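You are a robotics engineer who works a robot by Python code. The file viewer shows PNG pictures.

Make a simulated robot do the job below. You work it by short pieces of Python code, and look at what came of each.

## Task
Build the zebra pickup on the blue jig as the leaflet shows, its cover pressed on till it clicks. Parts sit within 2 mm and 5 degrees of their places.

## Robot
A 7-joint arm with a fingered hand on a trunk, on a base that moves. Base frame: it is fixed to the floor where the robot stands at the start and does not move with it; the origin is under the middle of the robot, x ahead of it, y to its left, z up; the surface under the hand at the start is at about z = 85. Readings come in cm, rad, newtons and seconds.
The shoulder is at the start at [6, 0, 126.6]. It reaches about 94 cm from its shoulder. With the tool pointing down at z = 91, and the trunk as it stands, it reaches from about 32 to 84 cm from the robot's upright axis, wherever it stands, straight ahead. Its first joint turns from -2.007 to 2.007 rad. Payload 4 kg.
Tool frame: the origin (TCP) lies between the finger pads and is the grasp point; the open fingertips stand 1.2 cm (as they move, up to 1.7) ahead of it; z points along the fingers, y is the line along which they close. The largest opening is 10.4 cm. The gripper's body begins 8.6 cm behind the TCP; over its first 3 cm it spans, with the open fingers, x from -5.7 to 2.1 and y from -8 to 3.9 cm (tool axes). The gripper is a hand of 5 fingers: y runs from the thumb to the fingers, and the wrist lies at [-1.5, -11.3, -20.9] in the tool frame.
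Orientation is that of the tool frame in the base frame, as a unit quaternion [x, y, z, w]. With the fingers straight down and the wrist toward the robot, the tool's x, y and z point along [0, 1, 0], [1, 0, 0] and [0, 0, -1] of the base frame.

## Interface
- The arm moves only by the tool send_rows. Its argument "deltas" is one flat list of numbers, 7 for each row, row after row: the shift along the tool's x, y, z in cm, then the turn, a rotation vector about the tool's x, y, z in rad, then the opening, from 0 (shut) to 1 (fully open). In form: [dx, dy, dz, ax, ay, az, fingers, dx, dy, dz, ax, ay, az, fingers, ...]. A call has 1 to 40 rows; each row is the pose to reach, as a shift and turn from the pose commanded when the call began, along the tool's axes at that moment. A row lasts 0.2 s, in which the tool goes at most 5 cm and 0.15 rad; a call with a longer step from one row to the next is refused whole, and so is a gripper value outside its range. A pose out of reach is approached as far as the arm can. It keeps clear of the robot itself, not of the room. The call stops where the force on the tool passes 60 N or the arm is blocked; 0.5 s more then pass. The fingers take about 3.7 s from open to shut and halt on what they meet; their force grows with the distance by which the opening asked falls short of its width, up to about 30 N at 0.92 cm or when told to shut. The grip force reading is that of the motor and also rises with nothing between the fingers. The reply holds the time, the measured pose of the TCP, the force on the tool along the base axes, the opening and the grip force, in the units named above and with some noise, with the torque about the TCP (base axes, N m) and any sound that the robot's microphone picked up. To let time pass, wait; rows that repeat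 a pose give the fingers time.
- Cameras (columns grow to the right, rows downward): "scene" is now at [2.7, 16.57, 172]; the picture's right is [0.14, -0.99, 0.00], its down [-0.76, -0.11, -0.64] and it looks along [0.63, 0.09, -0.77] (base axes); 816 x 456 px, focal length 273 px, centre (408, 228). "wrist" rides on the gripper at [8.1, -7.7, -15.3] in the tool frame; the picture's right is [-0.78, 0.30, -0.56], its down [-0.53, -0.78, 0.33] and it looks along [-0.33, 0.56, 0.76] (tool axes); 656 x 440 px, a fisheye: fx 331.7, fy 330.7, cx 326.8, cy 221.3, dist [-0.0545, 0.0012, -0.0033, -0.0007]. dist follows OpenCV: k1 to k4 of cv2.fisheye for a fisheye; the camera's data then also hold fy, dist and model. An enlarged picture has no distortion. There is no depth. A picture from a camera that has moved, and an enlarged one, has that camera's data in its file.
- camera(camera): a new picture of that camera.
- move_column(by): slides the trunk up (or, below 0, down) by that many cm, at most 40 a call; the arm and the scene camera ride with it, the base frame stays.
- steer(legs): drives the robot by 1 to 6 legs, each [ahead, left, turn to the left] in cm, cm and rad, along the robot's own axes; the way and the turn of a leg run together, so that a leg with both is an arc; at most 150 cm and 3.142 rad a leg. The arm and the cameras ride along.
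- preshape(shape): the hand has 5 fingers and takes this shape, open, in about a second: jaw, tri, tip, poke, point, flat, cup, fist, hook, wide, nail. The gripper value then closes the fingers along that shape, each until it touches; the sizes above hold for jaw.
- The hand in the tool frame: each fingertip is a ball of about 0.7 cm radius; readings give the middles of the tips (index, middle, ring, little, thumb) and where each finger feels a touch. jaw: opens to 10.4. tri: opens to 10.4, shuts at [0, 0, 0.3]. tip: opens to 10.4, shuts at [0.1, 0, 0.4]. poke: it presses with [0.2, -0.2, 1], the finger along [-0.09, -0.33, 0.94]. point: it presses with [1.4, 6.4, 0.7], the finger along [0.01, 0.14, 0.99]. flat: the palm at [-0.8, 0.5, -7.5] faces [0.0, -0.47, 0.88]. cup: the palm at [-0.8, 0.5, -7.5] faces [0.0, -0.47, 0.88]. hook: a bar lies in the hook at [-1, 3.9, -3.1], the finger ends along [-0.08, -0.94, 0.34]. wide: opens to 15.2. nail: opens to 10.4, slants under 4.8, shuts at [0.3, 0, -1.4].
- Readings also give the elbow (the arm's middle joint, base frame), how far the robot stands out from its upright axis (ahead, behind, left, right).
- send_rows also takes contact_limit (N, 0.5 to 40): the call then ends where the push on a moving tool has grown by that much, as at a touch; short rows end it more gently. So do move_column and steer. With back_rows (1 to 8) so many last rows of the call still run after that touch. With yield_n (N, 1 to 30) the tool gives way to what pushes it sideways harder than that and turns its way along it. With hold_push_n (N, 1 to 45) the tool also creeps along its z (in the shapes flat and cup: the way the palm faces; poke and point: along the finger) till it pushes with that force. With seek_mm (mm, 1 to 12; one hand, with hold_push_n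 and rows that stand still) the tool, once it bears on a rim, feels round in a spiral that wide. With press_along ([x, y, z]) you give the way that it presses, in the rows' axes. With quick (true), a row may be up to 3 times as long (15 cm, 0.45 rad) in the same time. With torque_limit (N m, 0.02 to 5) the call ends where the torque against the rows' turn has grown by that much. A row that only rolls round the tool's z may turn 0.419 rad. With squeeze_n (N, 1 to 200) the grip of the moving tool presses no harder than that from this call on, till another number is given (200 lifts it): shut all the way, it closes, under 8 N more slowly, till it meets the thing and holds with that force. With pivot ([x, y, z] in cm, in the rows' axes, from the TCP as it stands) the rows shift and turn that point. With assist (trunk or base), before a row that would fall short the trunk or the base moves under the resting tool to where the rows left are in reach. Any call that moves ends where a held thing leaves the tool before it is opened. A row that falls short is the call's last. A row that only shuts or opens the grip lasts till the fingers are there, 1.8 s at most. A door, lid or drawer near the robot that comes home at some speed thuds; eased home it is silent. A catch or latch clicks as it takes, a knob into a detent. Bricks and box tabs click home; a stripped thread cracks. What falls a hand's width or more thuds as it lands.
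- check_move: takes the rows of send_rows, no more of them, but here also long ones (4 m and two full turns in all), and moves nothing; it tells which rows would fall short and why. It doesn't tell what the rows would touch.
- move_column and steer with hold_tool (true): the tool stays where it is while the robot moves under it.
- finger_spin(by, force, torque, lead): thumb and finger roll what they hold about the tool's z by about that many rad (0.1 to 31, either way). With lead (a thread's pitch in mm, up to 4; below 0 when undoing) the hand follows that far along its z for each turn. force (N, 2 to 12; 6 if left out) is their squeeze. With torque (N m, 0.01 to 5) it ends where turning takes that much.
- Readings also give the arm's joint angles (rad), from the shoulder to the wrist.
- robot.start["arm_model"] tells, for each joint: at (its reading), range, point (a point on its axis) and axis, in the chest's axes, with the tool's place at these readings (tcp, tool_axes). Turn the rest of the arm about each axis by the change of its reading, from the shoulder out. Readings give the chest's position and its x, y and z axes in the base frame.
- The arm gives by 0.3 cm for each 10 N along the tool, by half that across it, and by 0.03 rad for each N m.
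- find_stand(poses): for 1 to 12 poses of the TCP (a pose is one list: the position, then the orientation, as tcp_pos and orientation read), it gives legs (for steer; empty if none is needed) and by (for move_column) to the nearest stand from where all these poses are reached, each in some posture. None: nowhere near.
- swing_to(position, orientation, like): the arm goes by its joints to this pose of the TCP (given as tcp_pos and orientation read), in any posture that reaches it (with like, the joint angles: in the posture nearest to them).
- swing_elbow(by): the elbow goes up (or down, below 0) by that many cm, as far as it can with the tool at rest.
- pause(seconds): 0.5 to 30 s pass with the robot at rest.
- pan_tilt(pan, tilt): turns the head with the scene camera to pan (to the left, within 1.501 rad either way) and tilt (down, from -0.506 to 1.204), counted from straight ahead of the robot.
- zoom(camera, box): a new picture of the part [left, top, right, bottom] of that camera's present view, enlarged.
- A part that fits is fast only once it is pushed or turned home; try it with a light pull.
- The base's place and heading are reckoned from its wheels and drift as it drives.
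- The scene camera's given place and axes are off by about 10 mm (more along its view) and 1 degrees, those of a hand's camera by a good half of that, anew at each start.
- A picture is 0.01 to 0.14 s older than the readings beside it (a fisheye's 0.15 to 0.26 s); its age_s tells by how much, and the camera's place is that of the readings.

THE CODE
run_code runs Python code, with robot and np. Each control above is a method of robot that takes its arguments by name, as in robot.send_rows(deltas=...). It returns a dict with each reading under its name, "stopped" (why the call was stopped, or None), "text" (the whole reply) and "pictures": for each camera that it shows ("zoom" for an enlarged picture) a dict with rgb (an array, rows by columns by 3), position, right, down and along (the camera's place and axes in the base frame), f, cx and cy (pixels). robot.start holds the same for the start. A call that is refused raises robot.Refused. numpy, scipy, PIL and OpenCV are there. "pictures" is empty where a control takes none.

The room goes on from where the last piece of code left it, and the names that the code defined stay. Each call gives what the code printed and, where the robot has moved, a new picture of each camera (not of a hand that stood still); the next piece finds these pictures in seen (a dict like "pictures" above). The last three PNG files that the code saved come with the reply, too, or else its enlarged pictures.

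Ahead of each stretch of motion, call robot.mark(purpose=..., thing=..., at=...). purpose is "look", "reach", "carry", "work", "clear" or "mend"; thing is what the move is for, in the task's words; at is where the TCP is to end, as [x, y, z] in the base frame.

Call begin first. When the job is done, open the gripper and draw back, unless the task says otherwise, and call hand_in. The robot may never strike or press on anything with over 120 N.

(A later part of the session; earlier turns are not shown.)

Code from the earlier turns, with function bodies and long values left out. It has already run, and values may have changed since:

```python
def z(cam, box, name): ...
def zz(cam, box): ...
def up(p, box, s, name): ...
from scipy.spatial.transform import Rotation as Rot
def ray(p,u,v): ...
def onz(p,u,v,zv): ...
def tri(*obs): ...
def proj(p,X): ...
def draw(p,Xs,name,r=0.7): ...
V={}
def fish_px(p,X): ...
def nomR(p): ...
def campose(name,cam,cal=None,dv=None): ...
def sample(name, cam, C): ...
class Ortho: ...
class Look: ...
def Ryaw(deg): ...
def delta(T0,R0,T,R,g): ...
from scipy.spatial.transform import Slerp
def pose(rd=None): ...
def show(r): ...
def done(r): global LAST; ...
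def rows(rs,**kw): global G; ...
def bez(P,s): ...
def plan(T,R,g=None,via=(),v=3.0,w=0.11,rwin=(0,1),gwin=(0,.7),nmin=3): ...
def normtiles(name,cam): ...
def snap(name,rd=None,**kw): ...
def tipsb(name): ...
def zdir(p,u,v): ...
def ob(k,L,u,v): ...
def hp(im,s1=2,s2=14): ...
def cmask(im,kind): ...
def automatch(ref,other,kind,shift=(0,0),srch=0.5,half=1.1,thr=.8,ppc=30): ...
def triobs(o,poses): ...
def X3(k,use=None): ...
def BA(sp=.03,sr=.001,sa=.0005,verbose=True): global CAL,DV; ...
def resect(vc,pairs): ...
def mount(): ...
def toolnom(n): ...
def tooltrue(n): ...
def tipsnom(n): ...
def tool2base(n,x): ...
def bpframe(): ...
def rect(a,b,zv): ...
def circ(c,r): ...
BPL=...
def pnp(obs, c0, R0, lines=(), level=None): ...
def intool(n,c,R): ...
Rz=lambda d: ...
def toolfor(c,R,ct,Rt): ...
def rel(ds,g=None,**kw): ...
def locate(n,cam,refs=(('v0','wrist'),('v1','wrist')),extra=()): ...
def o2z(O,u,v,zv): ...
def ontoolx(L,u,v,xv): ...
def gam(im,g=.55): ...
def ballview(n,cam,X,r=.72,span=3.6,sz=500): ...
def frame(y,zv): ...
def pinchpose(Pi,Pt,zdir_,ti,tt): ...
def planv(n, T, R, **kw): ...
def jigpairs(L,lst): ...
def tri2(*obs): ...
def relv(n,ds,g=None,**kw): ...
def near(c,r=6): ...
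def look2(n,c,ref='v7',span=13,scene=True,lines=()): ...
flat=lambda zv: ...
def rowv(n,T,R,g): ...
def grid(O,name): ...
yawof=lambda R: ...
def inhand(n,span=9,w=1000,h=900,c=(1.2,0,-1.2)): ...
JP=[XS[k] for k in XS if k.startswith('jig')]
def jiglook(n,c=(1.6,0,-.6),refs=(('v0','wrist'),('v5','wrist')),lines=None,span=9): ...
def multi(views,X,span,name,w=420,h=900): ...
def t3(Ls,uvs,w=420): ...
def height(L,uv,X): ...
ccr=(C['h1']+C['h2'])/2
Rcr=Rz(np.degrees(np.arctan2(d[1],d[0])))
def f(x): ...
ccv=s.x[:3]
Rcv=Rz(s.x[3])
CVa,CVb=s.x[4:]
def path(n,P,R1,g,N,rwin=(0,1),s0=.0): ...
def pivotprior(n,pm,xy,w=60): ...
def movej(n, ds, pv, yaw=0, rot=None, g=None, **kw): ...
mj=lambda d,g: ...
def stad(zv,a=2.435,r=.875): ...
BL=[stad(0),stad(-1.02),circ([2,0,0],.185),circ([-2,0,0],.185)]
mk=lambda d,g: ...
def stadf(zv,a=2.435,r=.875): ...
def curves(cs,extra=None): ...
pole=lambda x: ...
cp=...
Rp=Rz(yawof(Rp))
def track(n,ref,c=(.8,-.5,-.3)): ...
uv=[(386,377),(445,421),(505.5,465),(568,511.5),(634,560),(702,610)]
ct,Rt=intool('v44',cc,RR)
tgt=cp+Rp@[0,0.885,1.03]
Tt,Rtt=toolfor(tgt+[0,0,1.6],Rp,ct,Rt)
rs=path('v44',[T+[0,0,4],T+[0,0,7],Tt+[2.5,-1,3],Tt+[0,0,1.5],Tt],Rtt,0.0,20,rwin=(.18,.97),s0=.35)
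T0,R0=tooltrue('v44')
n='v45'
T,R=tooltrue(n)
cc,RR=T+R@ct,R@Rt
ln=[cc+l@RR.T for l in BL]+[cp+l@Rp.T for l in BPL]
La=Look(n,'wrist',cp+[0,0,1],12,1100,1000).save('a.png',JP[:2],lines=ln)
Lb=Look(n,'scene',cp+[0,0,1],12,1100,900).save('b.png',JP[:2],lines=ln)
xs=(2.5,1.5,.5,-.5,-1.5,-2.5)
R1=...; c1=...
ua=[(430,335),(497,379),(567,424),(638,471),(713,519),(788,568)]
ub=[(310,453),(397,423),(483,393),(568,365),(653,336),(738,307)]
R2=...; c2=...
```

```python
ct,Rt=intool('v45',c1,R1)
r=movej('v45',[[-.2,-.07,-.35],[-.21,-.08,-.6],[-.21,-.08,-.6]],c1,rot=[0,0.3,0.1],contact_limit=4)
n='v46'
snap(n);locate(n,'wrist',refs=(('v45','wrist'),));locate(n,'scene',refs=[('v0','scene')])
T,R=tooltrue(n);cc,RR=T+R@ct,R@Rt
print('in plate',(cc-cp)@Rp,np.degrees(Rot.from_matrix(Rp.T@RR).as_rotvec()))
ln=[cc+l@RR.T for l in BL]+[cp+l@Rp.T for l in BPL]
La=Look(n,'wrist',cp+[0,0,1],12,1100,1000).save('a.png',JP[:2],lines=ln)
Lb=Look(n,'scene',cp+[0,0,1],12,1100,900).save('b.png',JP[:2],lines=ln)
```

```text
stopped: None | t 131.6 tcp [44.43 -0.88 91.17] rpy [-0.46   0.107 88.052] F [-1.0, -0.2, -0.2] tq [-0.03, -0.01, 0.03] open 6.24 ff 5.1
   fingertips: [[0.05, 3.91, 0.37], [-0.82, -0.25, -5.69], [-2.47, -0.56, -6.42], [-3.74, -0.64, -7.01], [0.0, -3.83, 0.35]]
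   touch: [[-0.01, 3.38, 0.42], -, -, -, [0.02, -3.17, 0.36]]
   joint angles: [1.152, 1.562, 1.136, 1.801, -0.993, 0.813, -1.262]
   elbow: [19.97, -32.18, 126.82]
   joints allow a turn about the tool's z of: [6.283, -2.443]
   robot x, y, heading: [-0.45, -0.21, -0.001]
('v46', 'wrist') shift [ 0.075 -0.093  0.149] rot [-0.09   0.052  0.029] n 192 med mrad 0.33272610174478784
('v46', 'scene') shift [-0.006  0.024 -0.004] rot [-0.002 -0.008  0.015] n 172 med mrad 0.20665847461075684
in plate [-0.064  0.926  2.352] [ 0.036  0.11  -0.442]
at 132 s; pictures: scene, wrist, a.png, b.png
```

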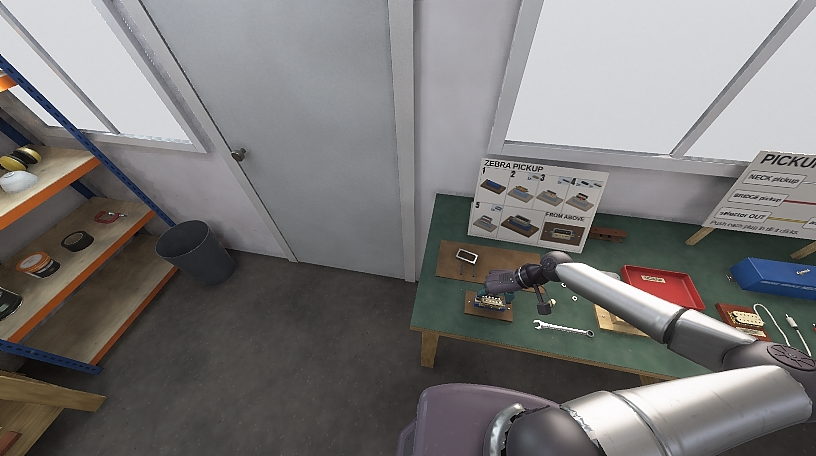

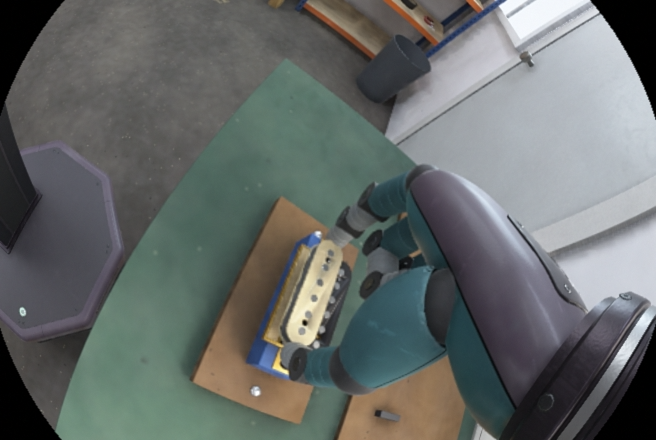

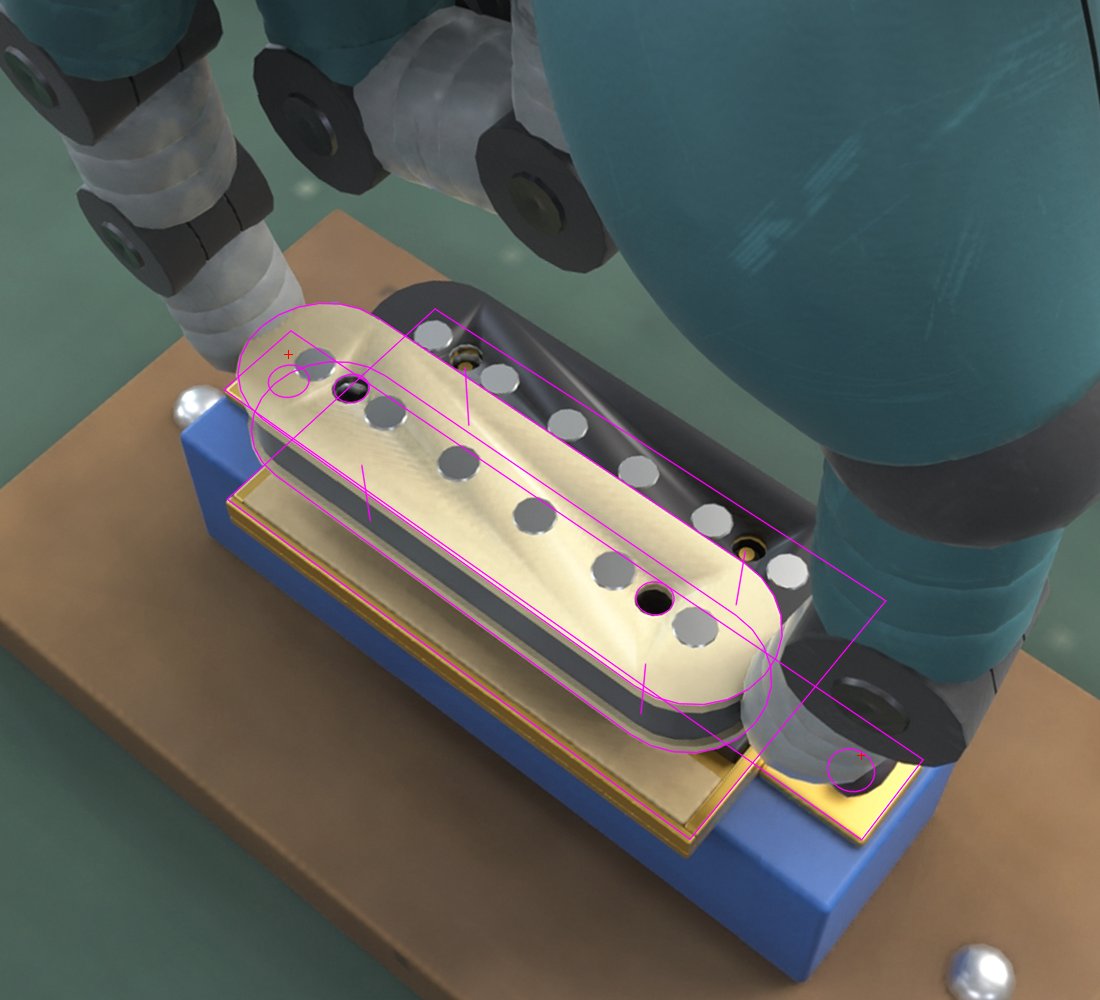

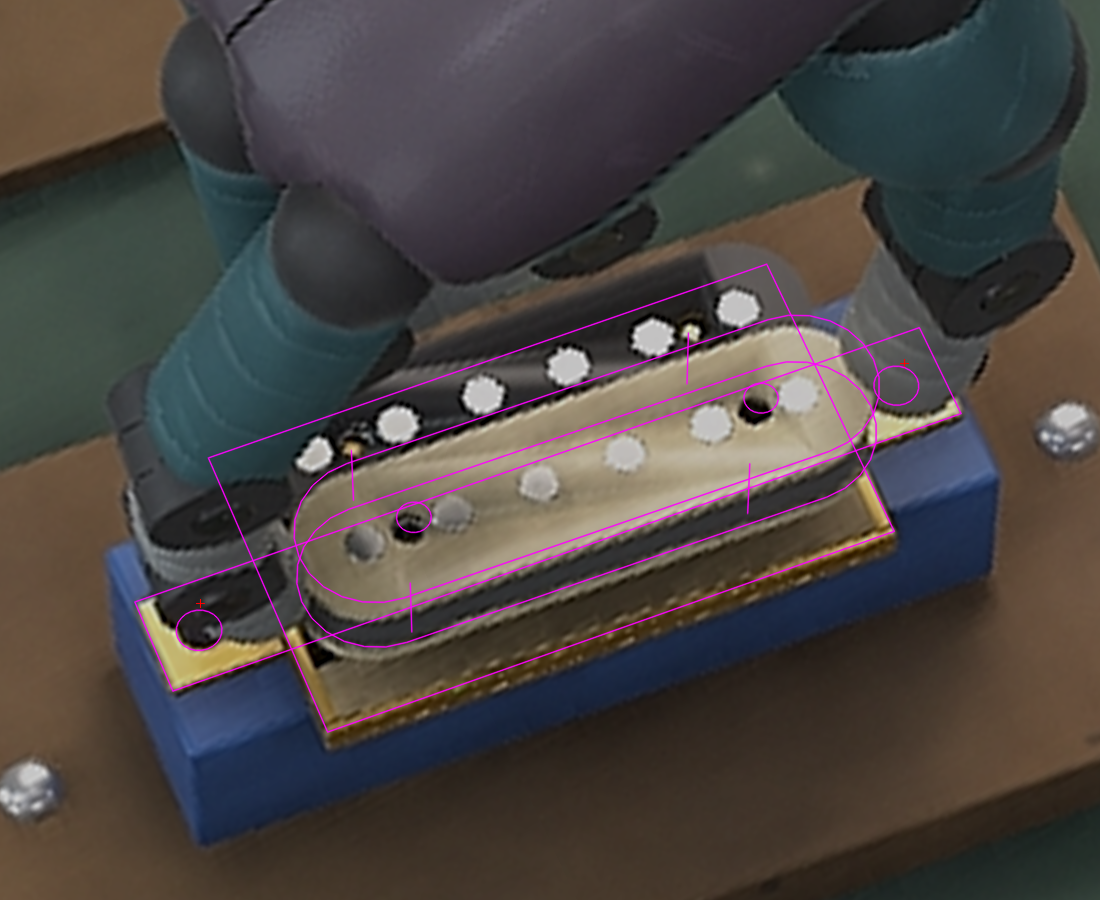

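```python
def both(n,ref,ln_fn,span=12):
    snap(n);locate(n,'wrist',refs=ref);locate(n,'scene',refs=[('v0','scene')])
    T,R=tooltrue(n);cc,RR=T+R@ct,R@Rt
    print('in plate',(cc-cp)@Rp,np.degrees(Rot.from_matrix(Rp.T@RR).as_rotvec()))
    ln=[cc+l@RR.T for l in ln_fn]+[cp+l@Rp.T for l in BPL]
    La=Look(n,'wrist',cp+[0,0,1],span,1100,1000).save('a.png',JP[:2],lines=ln)
    Lb=Look(n,'scene',cp+[0,0,1],span,1100,900).save('b.png',JP[:2],lines=ln)
    return La,Lb,cc,RR
La,Lb,cc,RR=both('v47',(('v45','wrist'),),BL)
```

```text
('v47', 'wrist') shift [ 0.073 -0.088  0.152] rot [-0.098  0.056  0.026] n 191 med mrad 0.3678558530744922
('v47', 'scene') shift [0.031 0.031 0.034] rot [-0.001  0.02   0.006] n 172 med mrad 0.19663568347119528
in plate [-0.062  0.928  2.353] [ 0.039  0.117 -0.445]
at 132 s; pictures: a.png, b.png
```

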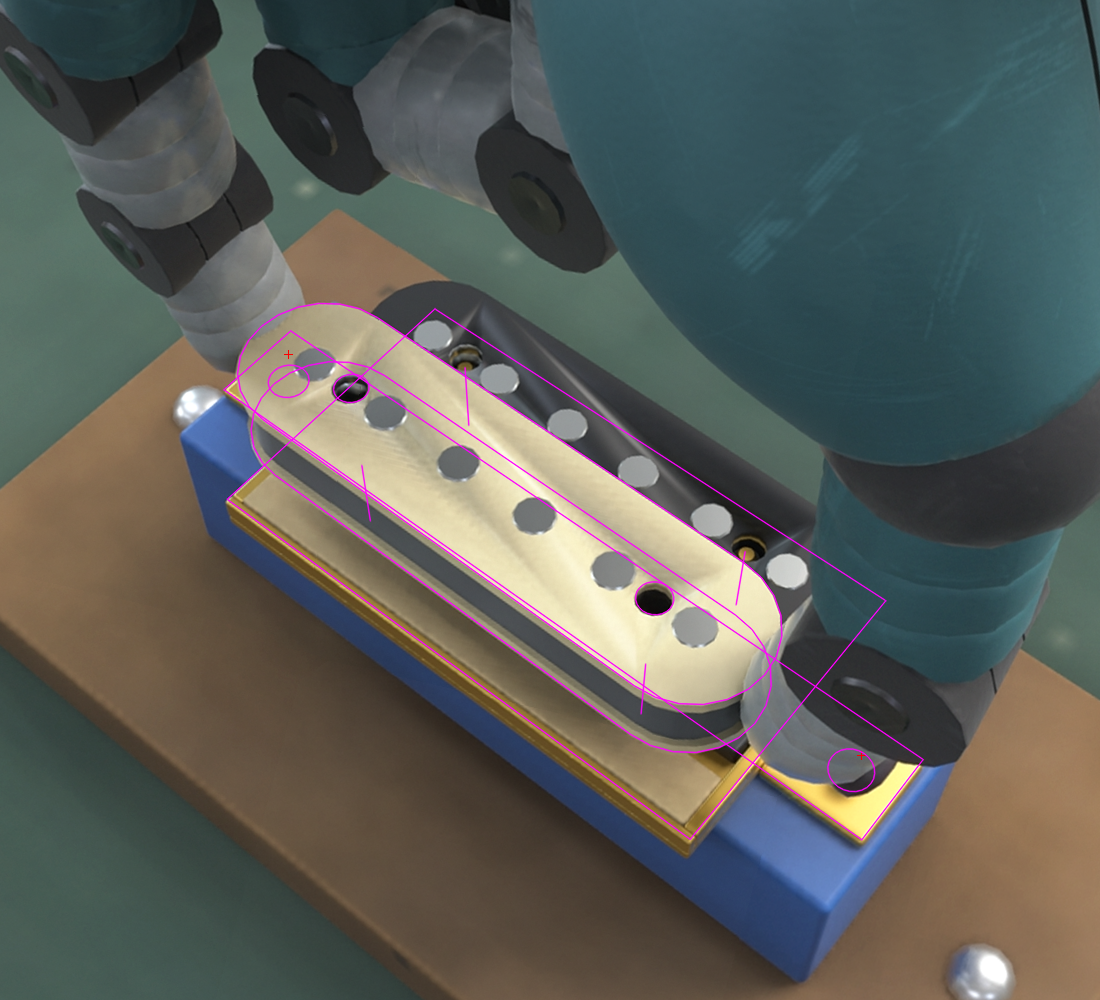

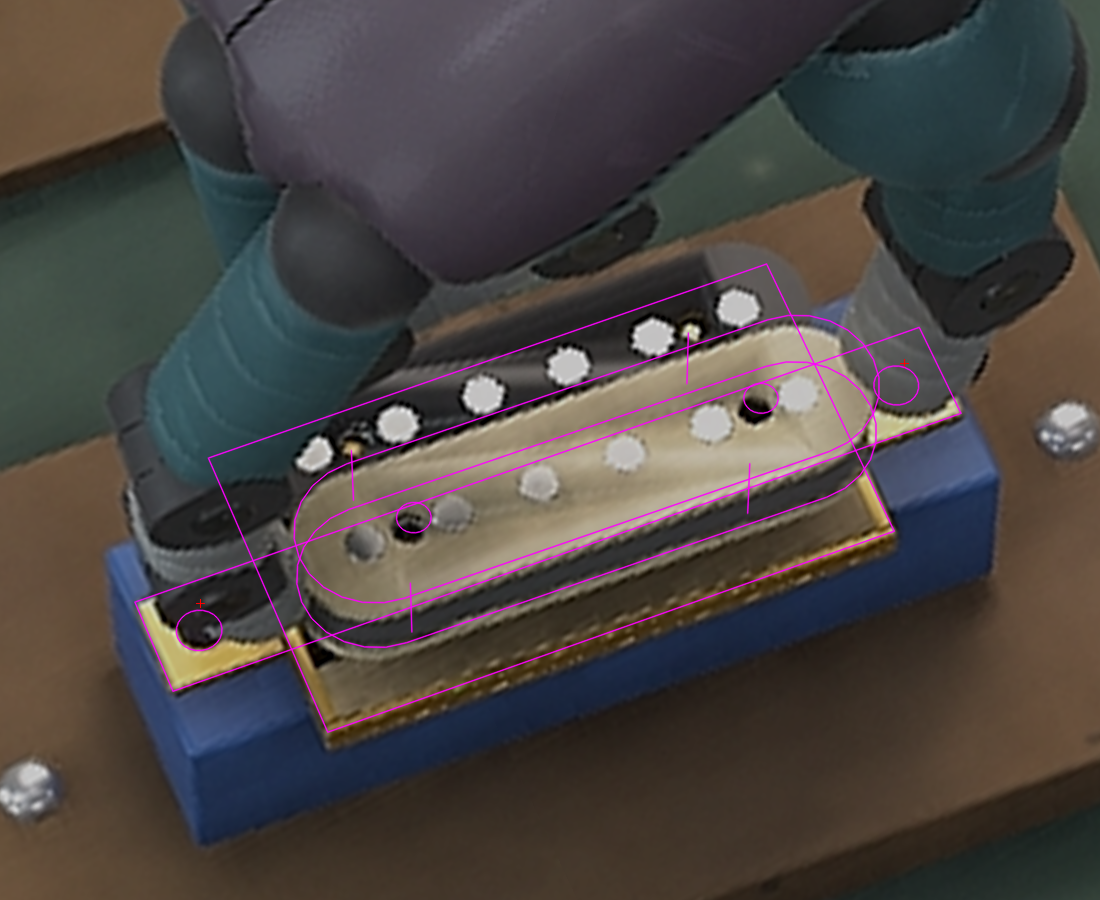

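```python
def fitb(ua,ub,c0,R0,name):
    c,R=pnp([(La,pole(x),u) for x,u in zip(xs,ua) if u]+[(Lb,pole(x),u) for x,u in zip(xs,ub) if u],c0,R0,level=lambda c,R:[(R[2,1]-R0[2,1])*300])
    print(name,(c-cp)@Rp,np.degrees(Rot.from_matrix(Rp.T@R).as_rotvec()));return c,R
c1,R1=fitb([(314,364),(385,412),(458,463),(535,516),(613,570),(695,627)],[(364,544),(452,513),(539,484),(625,453.5),(711,424),(798,394)],cc,RR,'cream')
c2,R2=fitb([(432,335),(499,379),(567.5,424.5),(638.5,471),(712,520.5),(787,571)],[None,(397,425),(483,396),(568,366.5),(653,337),(738,307.5)],c2,R2,'black')
```

```text
pnp res [-1.7  3.3 -2.   4.1 -1.8  3.6 -2.9  3.  -2.3  3.2 -2.7  2.5  0.1 -4.6 -1.  -3.6 -1.5 -4.5 -1.3 -3.8 -1.5 -4.  -3.1 -3.5 -0. ] sd [0.008 0.005 0.015] [0.479 0.287 0.274]
cream [0.006 0.899 2.161] [ 0.042 -1.172  0.318]
pnp res [ 0.6  0.3 -0.2  0.1 -0.3 -0.  -0.4  0.4 -0.5 -0.4  0.6 -0.5  0.8 -0.4  0.1 -0.6  0.2 -0.2 -0.1  0.3 -0.7  0.9  0. ] sd [0.01  0.005 0.017] [0.548 0.287 0.337]
black [-0.054 -0.852  1.073] [-0.    -0.069 -0.299]
at 132 s; pictures: none, as the robot has not moved
```

```python
done(robot.pause(seconds=0.5))
La,Lb,cc,RR=both('v48',(('v45','wrist'),),BL)
```

```text
stopped: None | t 132.1 tcp [44.41 -0.87 91.17] rpy [-0.46   0.107 88.052] F [-0.1, -0.3, -0.2] tq [-0.01, 0.03, 0.04] open 6.24 ff 4.7
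   mean force: [-0.26, 0.01, -0.59]
   fingertips: [[0.05, 3.91, 0.37], [-0.82, -0.25, -5.69], [-2.47, -0.56, -6.42], [-3.74, -0.64, -7.01], [0.0, -3.83, 0.35]]
   touch: [[0.06, 3.39, 0.35], -, -, -, [-0.02, -3.26, 0.33]]
   joint angles: [1.152, 1.562, 1.136, 1.801, -0.995, 0.813, -1.262]
   elbow: [19.97, -32.18, 126.82]
   robot x, y, heading: [-0.45, -0.21, -0.001]
('v48', 'wrist') shift [ 0.052 -0.052 -0.025] rot [-0.1    0.031  0.015] n 190 med mrad 0.2605606566579307
('v48', 'scene') shift [0.016 0.054 0.009] rot [-0.014  0.002  0.004] n 170 med mrad 0.2063110283061417
in plate [-0.02   0.956  2.178] [ 0.026  0.122 -0.455]
at 132 s; pictures: scene, wrist, a.png, b.png
```

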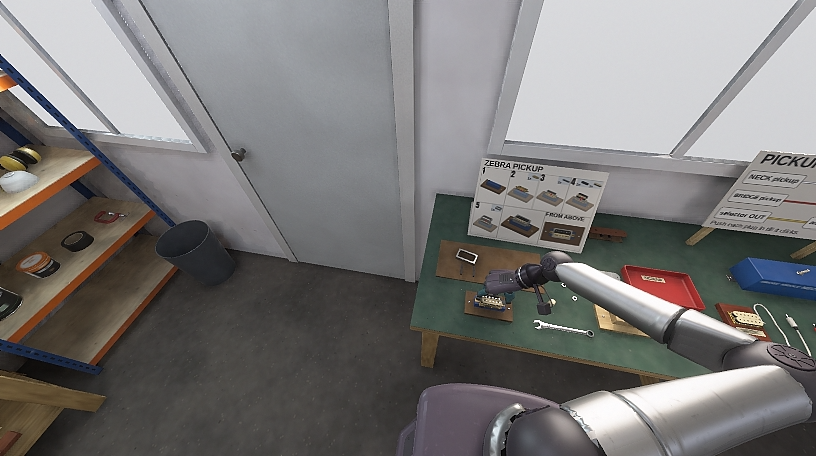

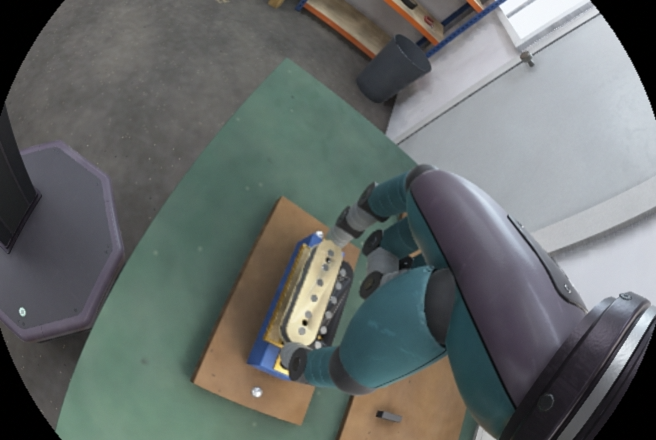

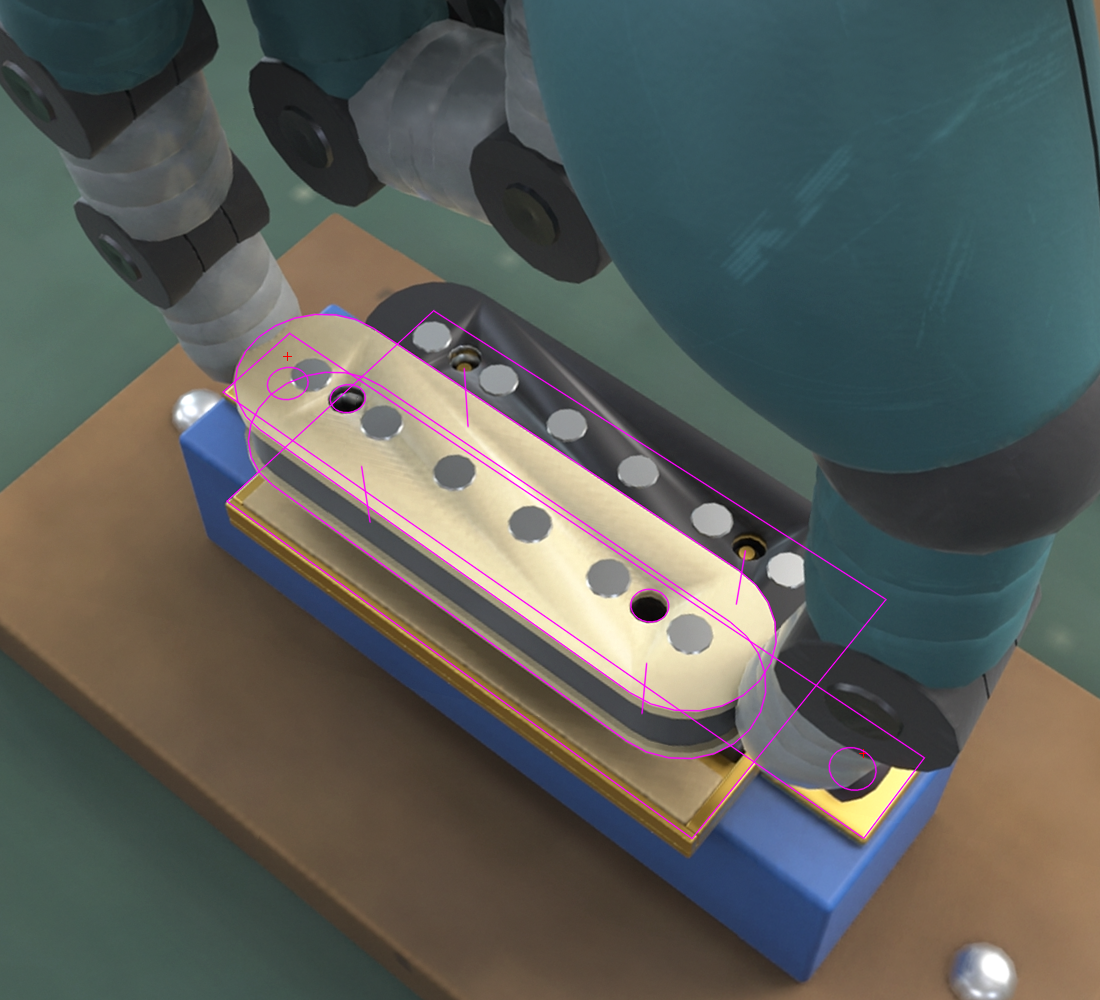

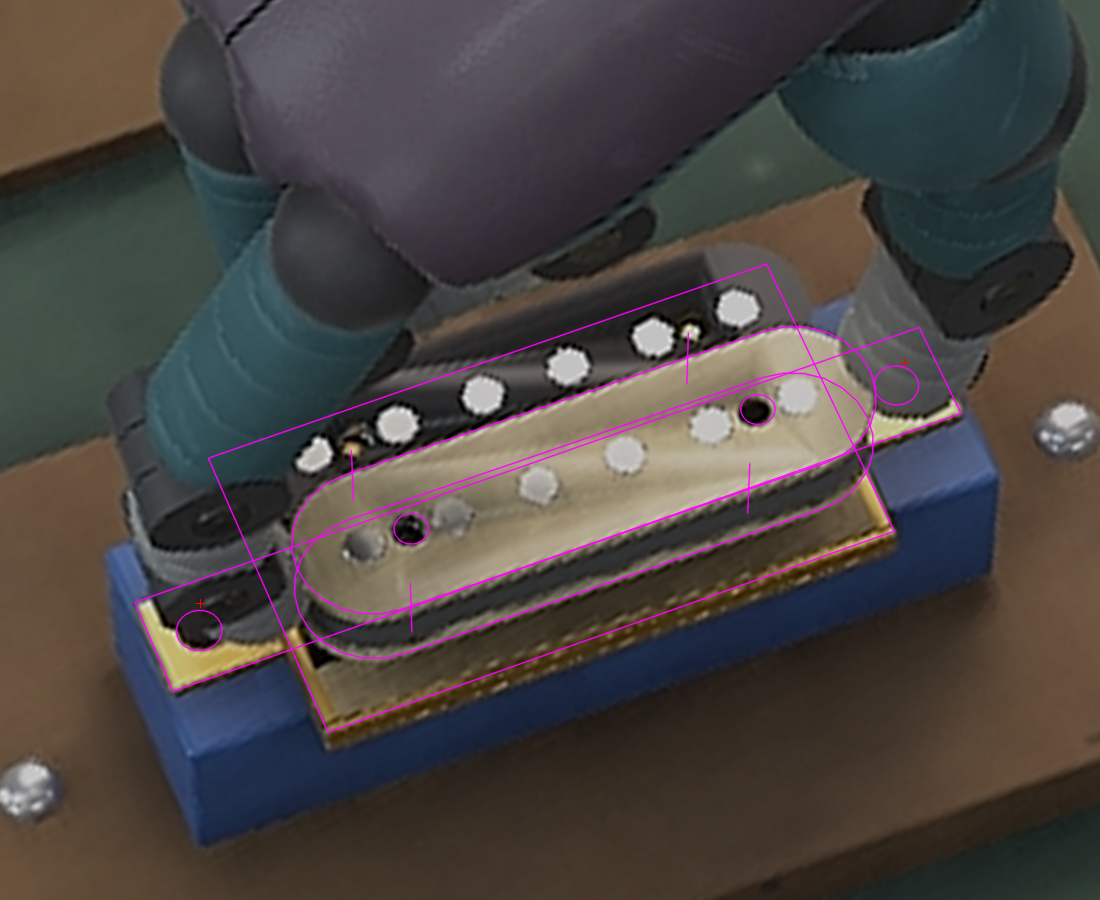

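```python
r=movej('v48',[[0,-.01,-.2],[0,-.04,-.4],[0,-.045,-.65],[0,-.045,-.9],[0,-.045,-1.1],[0,-.045,-1.1],[0,-.045,-1.1]],cc,contact_limit=5)
La,Lb,cc,RR=both('v49',(('v48','wrist'),),BL)
```

```text
stopped: None | t 133.8 tcp [44.5  -1.01 90.21] rpy [-0.46   0.107 88.052] F [1.1, -0.2, 0.6] tq [0.01, 0.02, -0.01] open 6.24 ff 5.1
   mean force: [-0.13, 0.45, 0.99]
   fingertips: [[0.05, 3.91, 0.37], [-0.82, -0.25, -5.69], [-2.47, -0.56, -6.42], [-3.74, -0.64, -7.01], [0.0, -3.83, 0.35]]
   touch: [[0.03, 3.44, 0.38], -, -, -, [0.06, -3.22, 0.25]]
   joint angles: [1.147, 1.578, 1.117, 1.787, -1.002, 0.803, -1.274]
   elbow: [20.43, -32.17, 126.02]
   joints allow a turn about the tool's z of: [6.283, -2.443]
   robot x, y, heading: [-0.45, -0.21, -0.001]
('v49', 'wrist') shift [ 0.018  0.042 -0.017] rot [-0.135  0.035 -0.051] n 181 med mrad 0.35798761206514856
('v49', 'scene') shift [-0.013  0.04  -0.007] rot [-0.012 -0.016  0.012] n 166 med mrad 0.22102020581899018
in plate [-0.099  0.928  1.11 ] [ 0.026  0.17  -0.47 ]
at 134 s; pictures: scene, wrist, a.png, b.png
```

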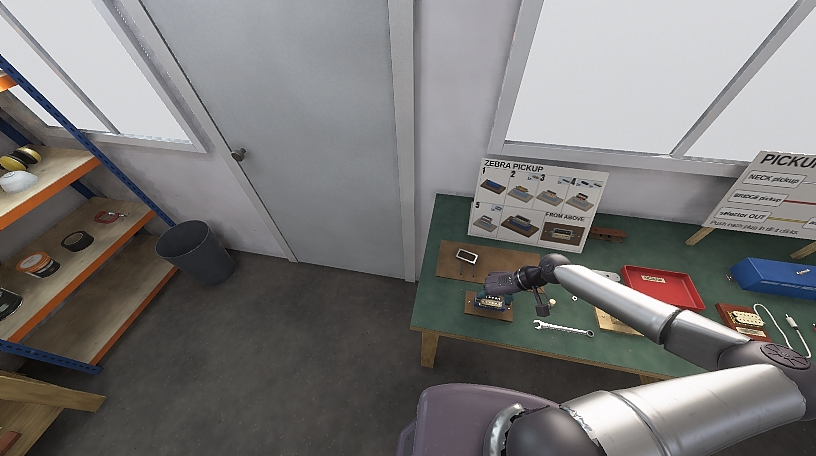

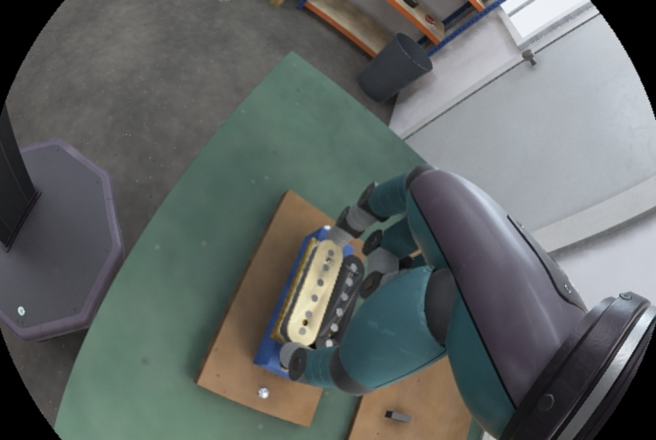

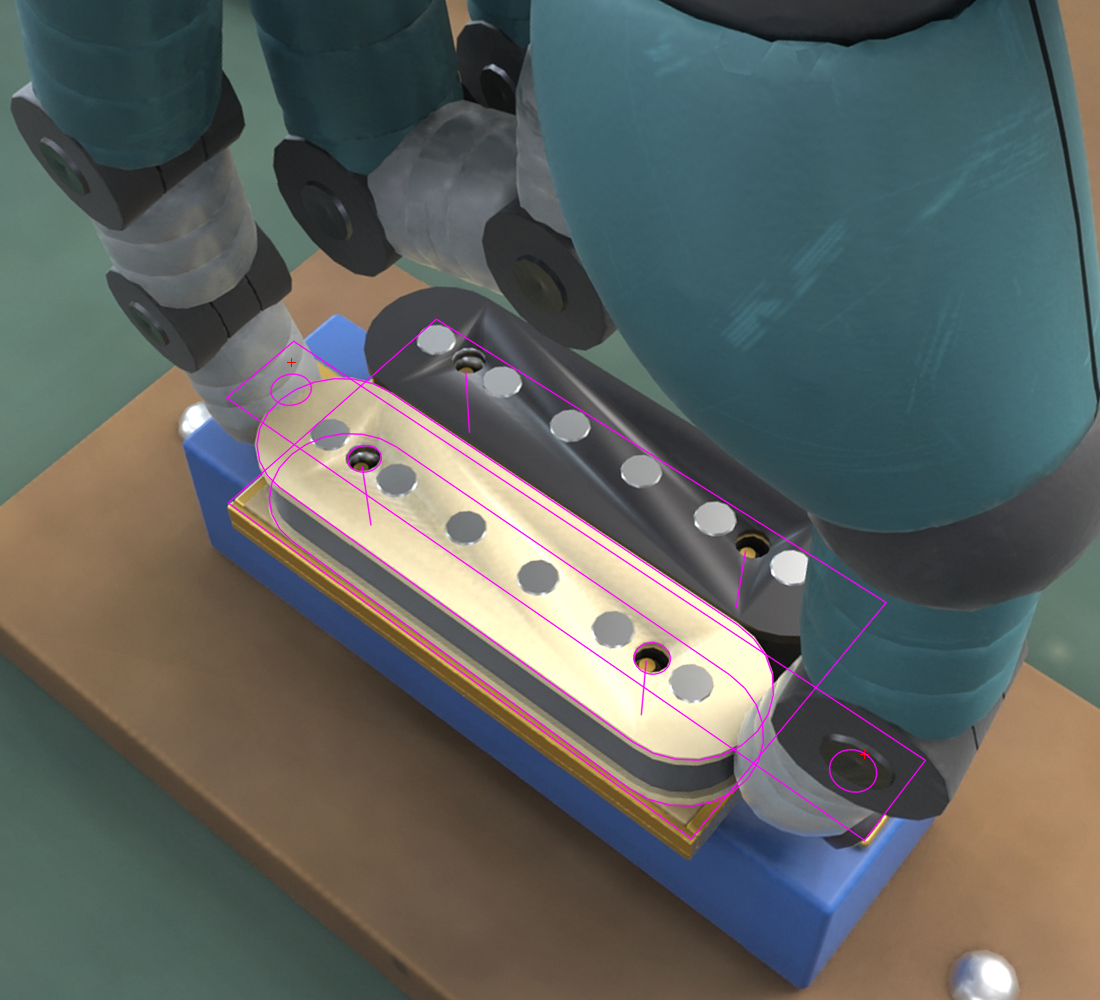

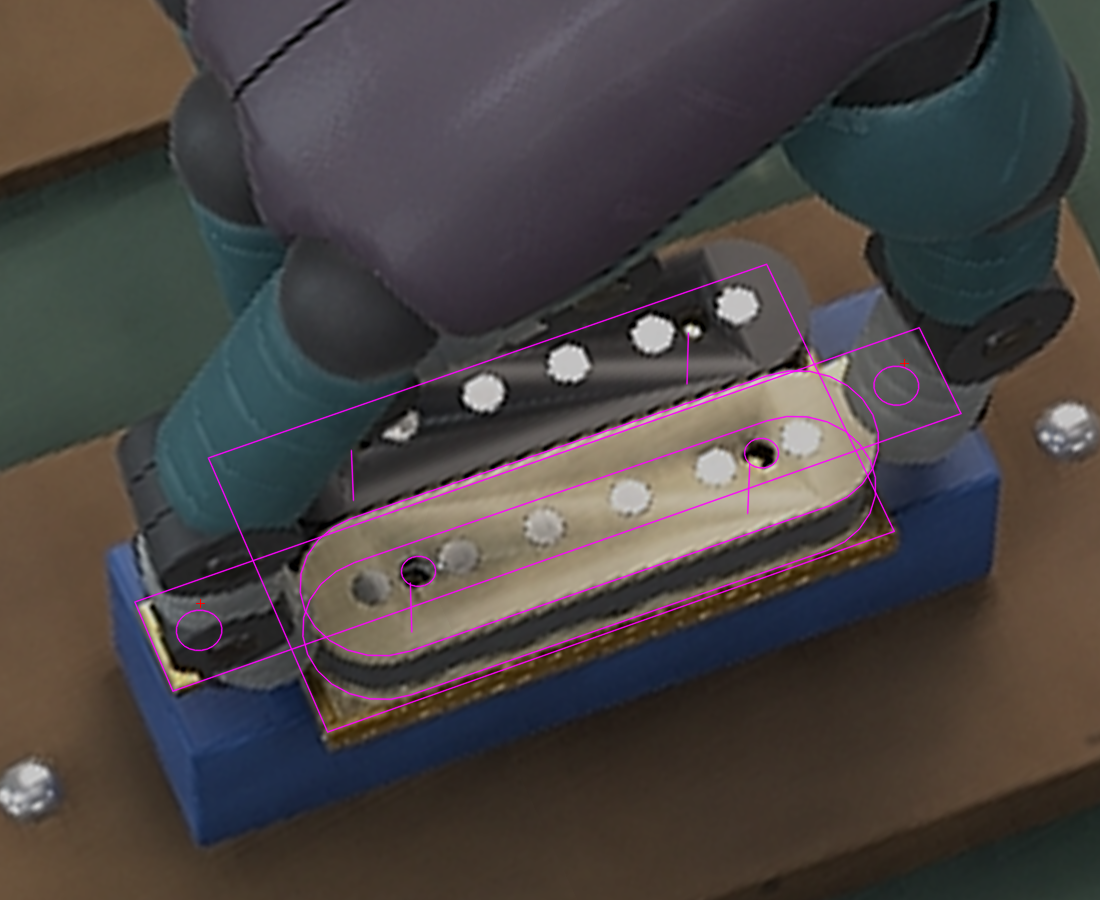

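```python
T,R=tooltrue('v49')
robot.mark(purpose='clear',thing='cream bobbin',at=list((T+[0,0,1.6]).round(2)))
d=lambda v:list(R.T@(Rp@np.array(v,float)))
r=rows([d([.03,0,-.03])+[0,0,0,.68],d([.03,0,-.03])+[0,0,0,.68],d([.03,0,.35])+[0,0,0,.72],d([.03,0,.9])+[0,0,0,.76],d([.03,0,1.6])+[0,0,0,.79]],squeeze_n=200)
off=T-np.array(V['v49']['rd']['tcp_pos'])
Rg=Rcv@np.array([[0,1,0],[1,0,0],[0,0,-1.]]);Tg=ccv+[0,0,1.6]+Rcv@[0.1,0,0]
robot.mark(purpose='reach',thing='cover',at=list((ccv+[0,0,.05]).round(2)))
T0,R0=pose();sl=Slerp([0,1],Rot.from_matrix([R0,Rg]));rs=[];N=13
for i in range(1,N+1):
    x=i/N;s=.6*(x*x*(3-2*x))+.4*np.sin(x*np.pi/2)
    rs.append(delta(T0,R0,bez([T0,T0+[0.5,0,2],Tg+[-3,-1,5],Tg+[0,0,1.5],Tg],s),sl(x*x*(3-2*x)).as_matrix(),.79))
    print((T0+R0@np.array(rs[-1][:3])).round(2),end=' ')
print(robot.check_move(deltas=[float(x) for q in rs for x in q])['text'])
r=rows(rs+[rs[-1]])
CVL=[rect(CVa,CVb,0),rect(CVa,CVb,-1.55),rect(3.095,1.555,0)]
La,B=look2('v50',ccv,ref='v7',scene=True,lines=[ccv+l@Rcv.T for l in CVL])
print((tipsb('v50')-ccv)@Rcv)
```

```text
stopped: None | t 135.8 tcp [44.46 -0.95 91.56] rpy [-0.46   0.107 88.052] F [-0.4, -0.3, 1.2] tq [0.01, -0.02, -0.02] open 8.29 ff 0.2
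   fingertips: [[-0.01, 4.83, 0.47], [-0.95, -0.31, -4.67], [-2.49, -0.68, -5.68], [-3.7, -0.85, -6.19], [-0.02, -4.9, 0.32]]
   joint angles: [1.15, 1.552, 1.138, 1.803, -0.983, 0.813, -1.262]
   elbow: [20.31, -32.01, 126.77]
   joints allow a turn about the tool's z of: [6.283, -2.443]
   robot x, y, heading: [-0.45, -0.21, -0.001]
[44.85 -0.82 91.99] [46.06 -0.34 92.43] [48.18  0.54 92.75] [51.    1.74 92.86] [54.14  3.07 92.7 ] [57.1   4.33 92.27] [59.55  5.35 91.62] [61.28  6.06 90.88] [62.34  6.48 90.16] [62.86  6.68 89.56] [63.06  6.75 89.13] [63.1   6.77 88.89] [63.11  6.77 88.81] every row is in reach
fingertips at the last pose, as now bent (base frame): [[64.5, 11.4, 88.5], [63.9, 6.3, 93.6], [65.3, 5.5, 94.5], [66.4, 5.0, 95.1], [61.7, 2.2, 88.6]]
stopped: None | t 138.6 tcp [63.05  6.75 88.74] rpy [ 0.34   0.051 72.978] F [0.1, 0.5, 0.2] tq [0.0, -0.03, -0.01] open 8.29 ff 0.1
   fingertips: [[-0.01, 4.83, 0.47], [-0.95, -0.31, -4.67], [-2.49, -0.68, -5.68], [-3.7, -0.85, -6.19], [-0.02, -4.9, 0.32]]
   joint angles: [0.663, 1.665, 1.194, 1.206, -0.918, 0.771, -1.073]
   elbow: [33.26, -21.53, 123.06]
   joints allow a turn about the tool's z of: [4.014, -1.396]
   robot x, y, heading: [-0.45, -0.21, -0.001]
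('v50', 'wrist') shift [ 0.028 -0.155  0.029] rot [ 0.003 -0.095  0.354] n 36 med mrad 0.8428673521280241
('v50', 'scene') shift [-0.041 -0.034 -0.007] rot [ 0.033 -0.029  0.025] n 193 med mrad 0.22043479342164818
[[ 5.06  -0.072  1.204]
 [-0.06  -1.079  6.35 ]
 [-0.412 -2.626  7.357]
 [-0.568 -3.839  7.864]
 [-4.669 -0.185  1.371]]
at 139 s; pictures: scene, wrist, a.png, b.png
```

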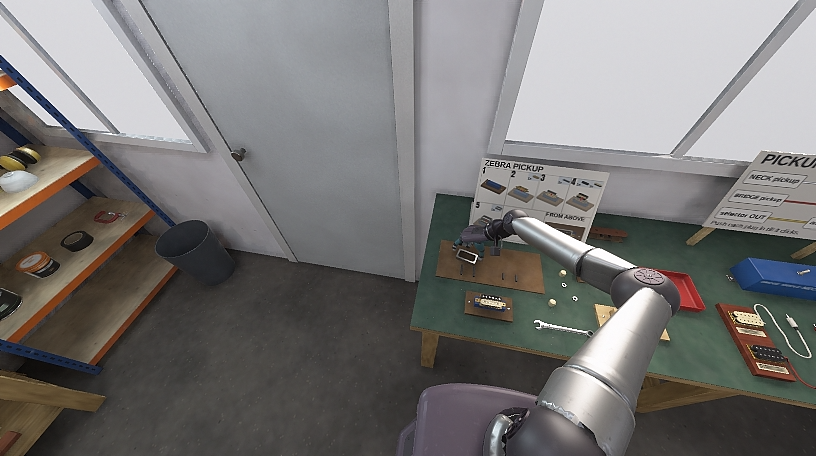

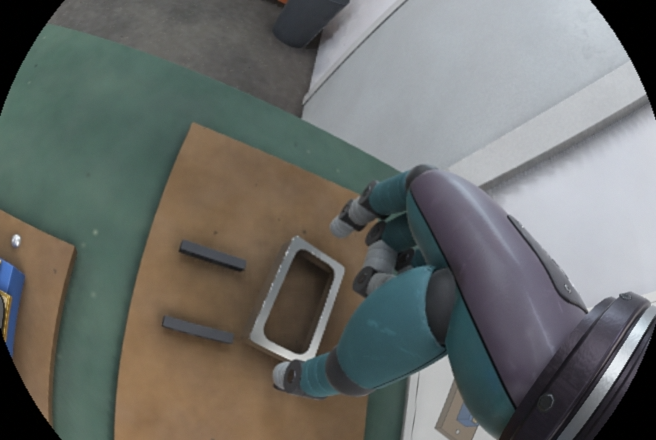

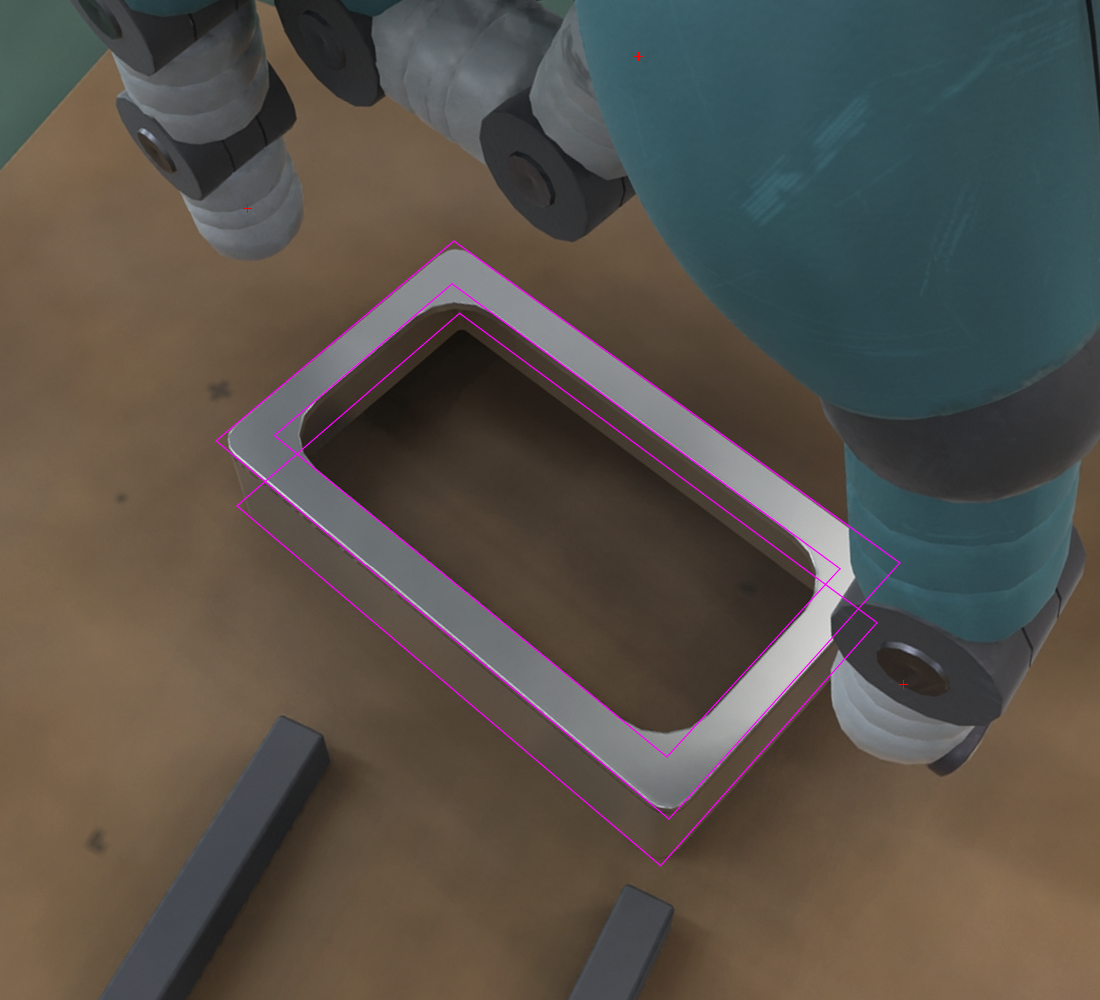

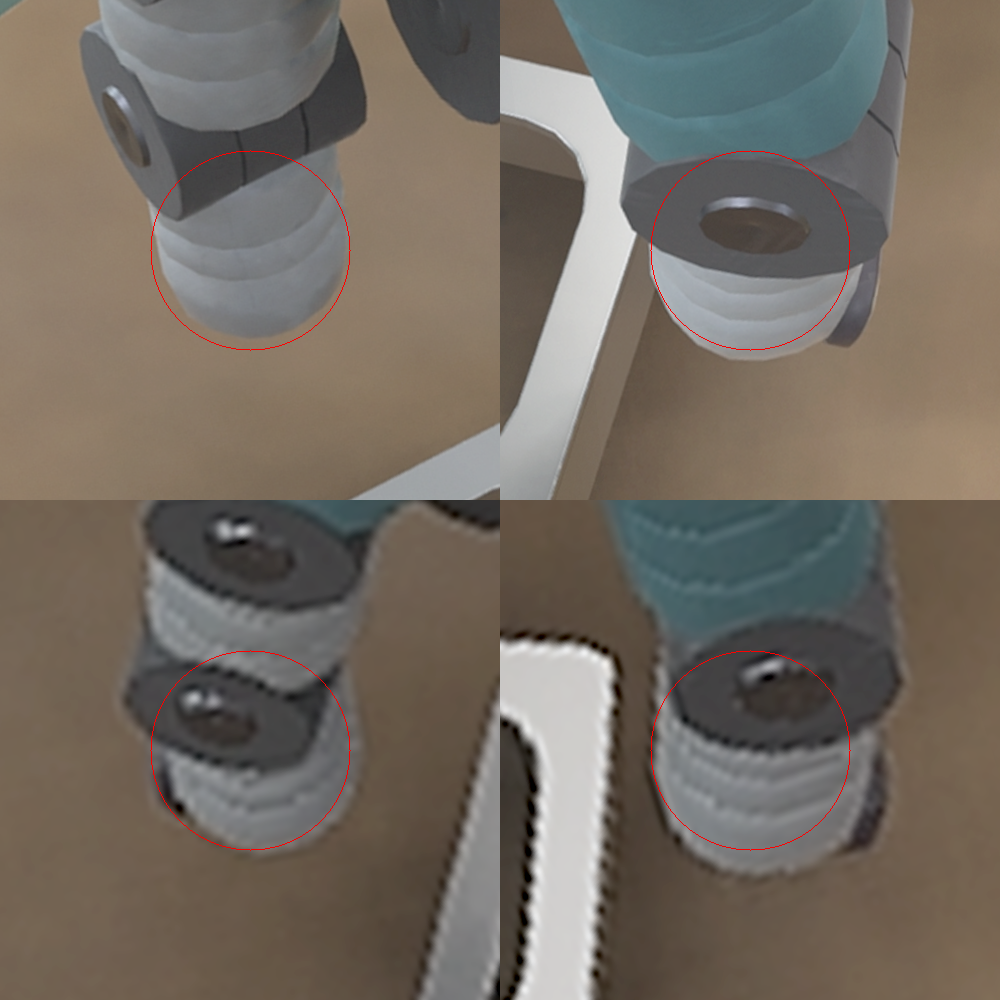

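```python
ln=[cp+Rp@[0,s*.885,1.05]+l@Rp.T for l in BL[:1] for s in(1,-1)]
Lb=Look('v50','scene',cp+[0,0,.5],12,1100,900).save('b.png',JP[:2],lines=ln)
Lc=Look('v50','scene',ccv,13,1100,900).save('c.png',list(tipsb('v50')),lines=[ccv+l@Rcv.T for l in CVL])
La=Look('v50','wrist',ccv-[0,0,.7],9,1100,1000);La.rgb=gam(La.rgb,.55);La.save('a.png',[])
```

```text
at 139 s; pictures: b.png, c.png, a.png
```

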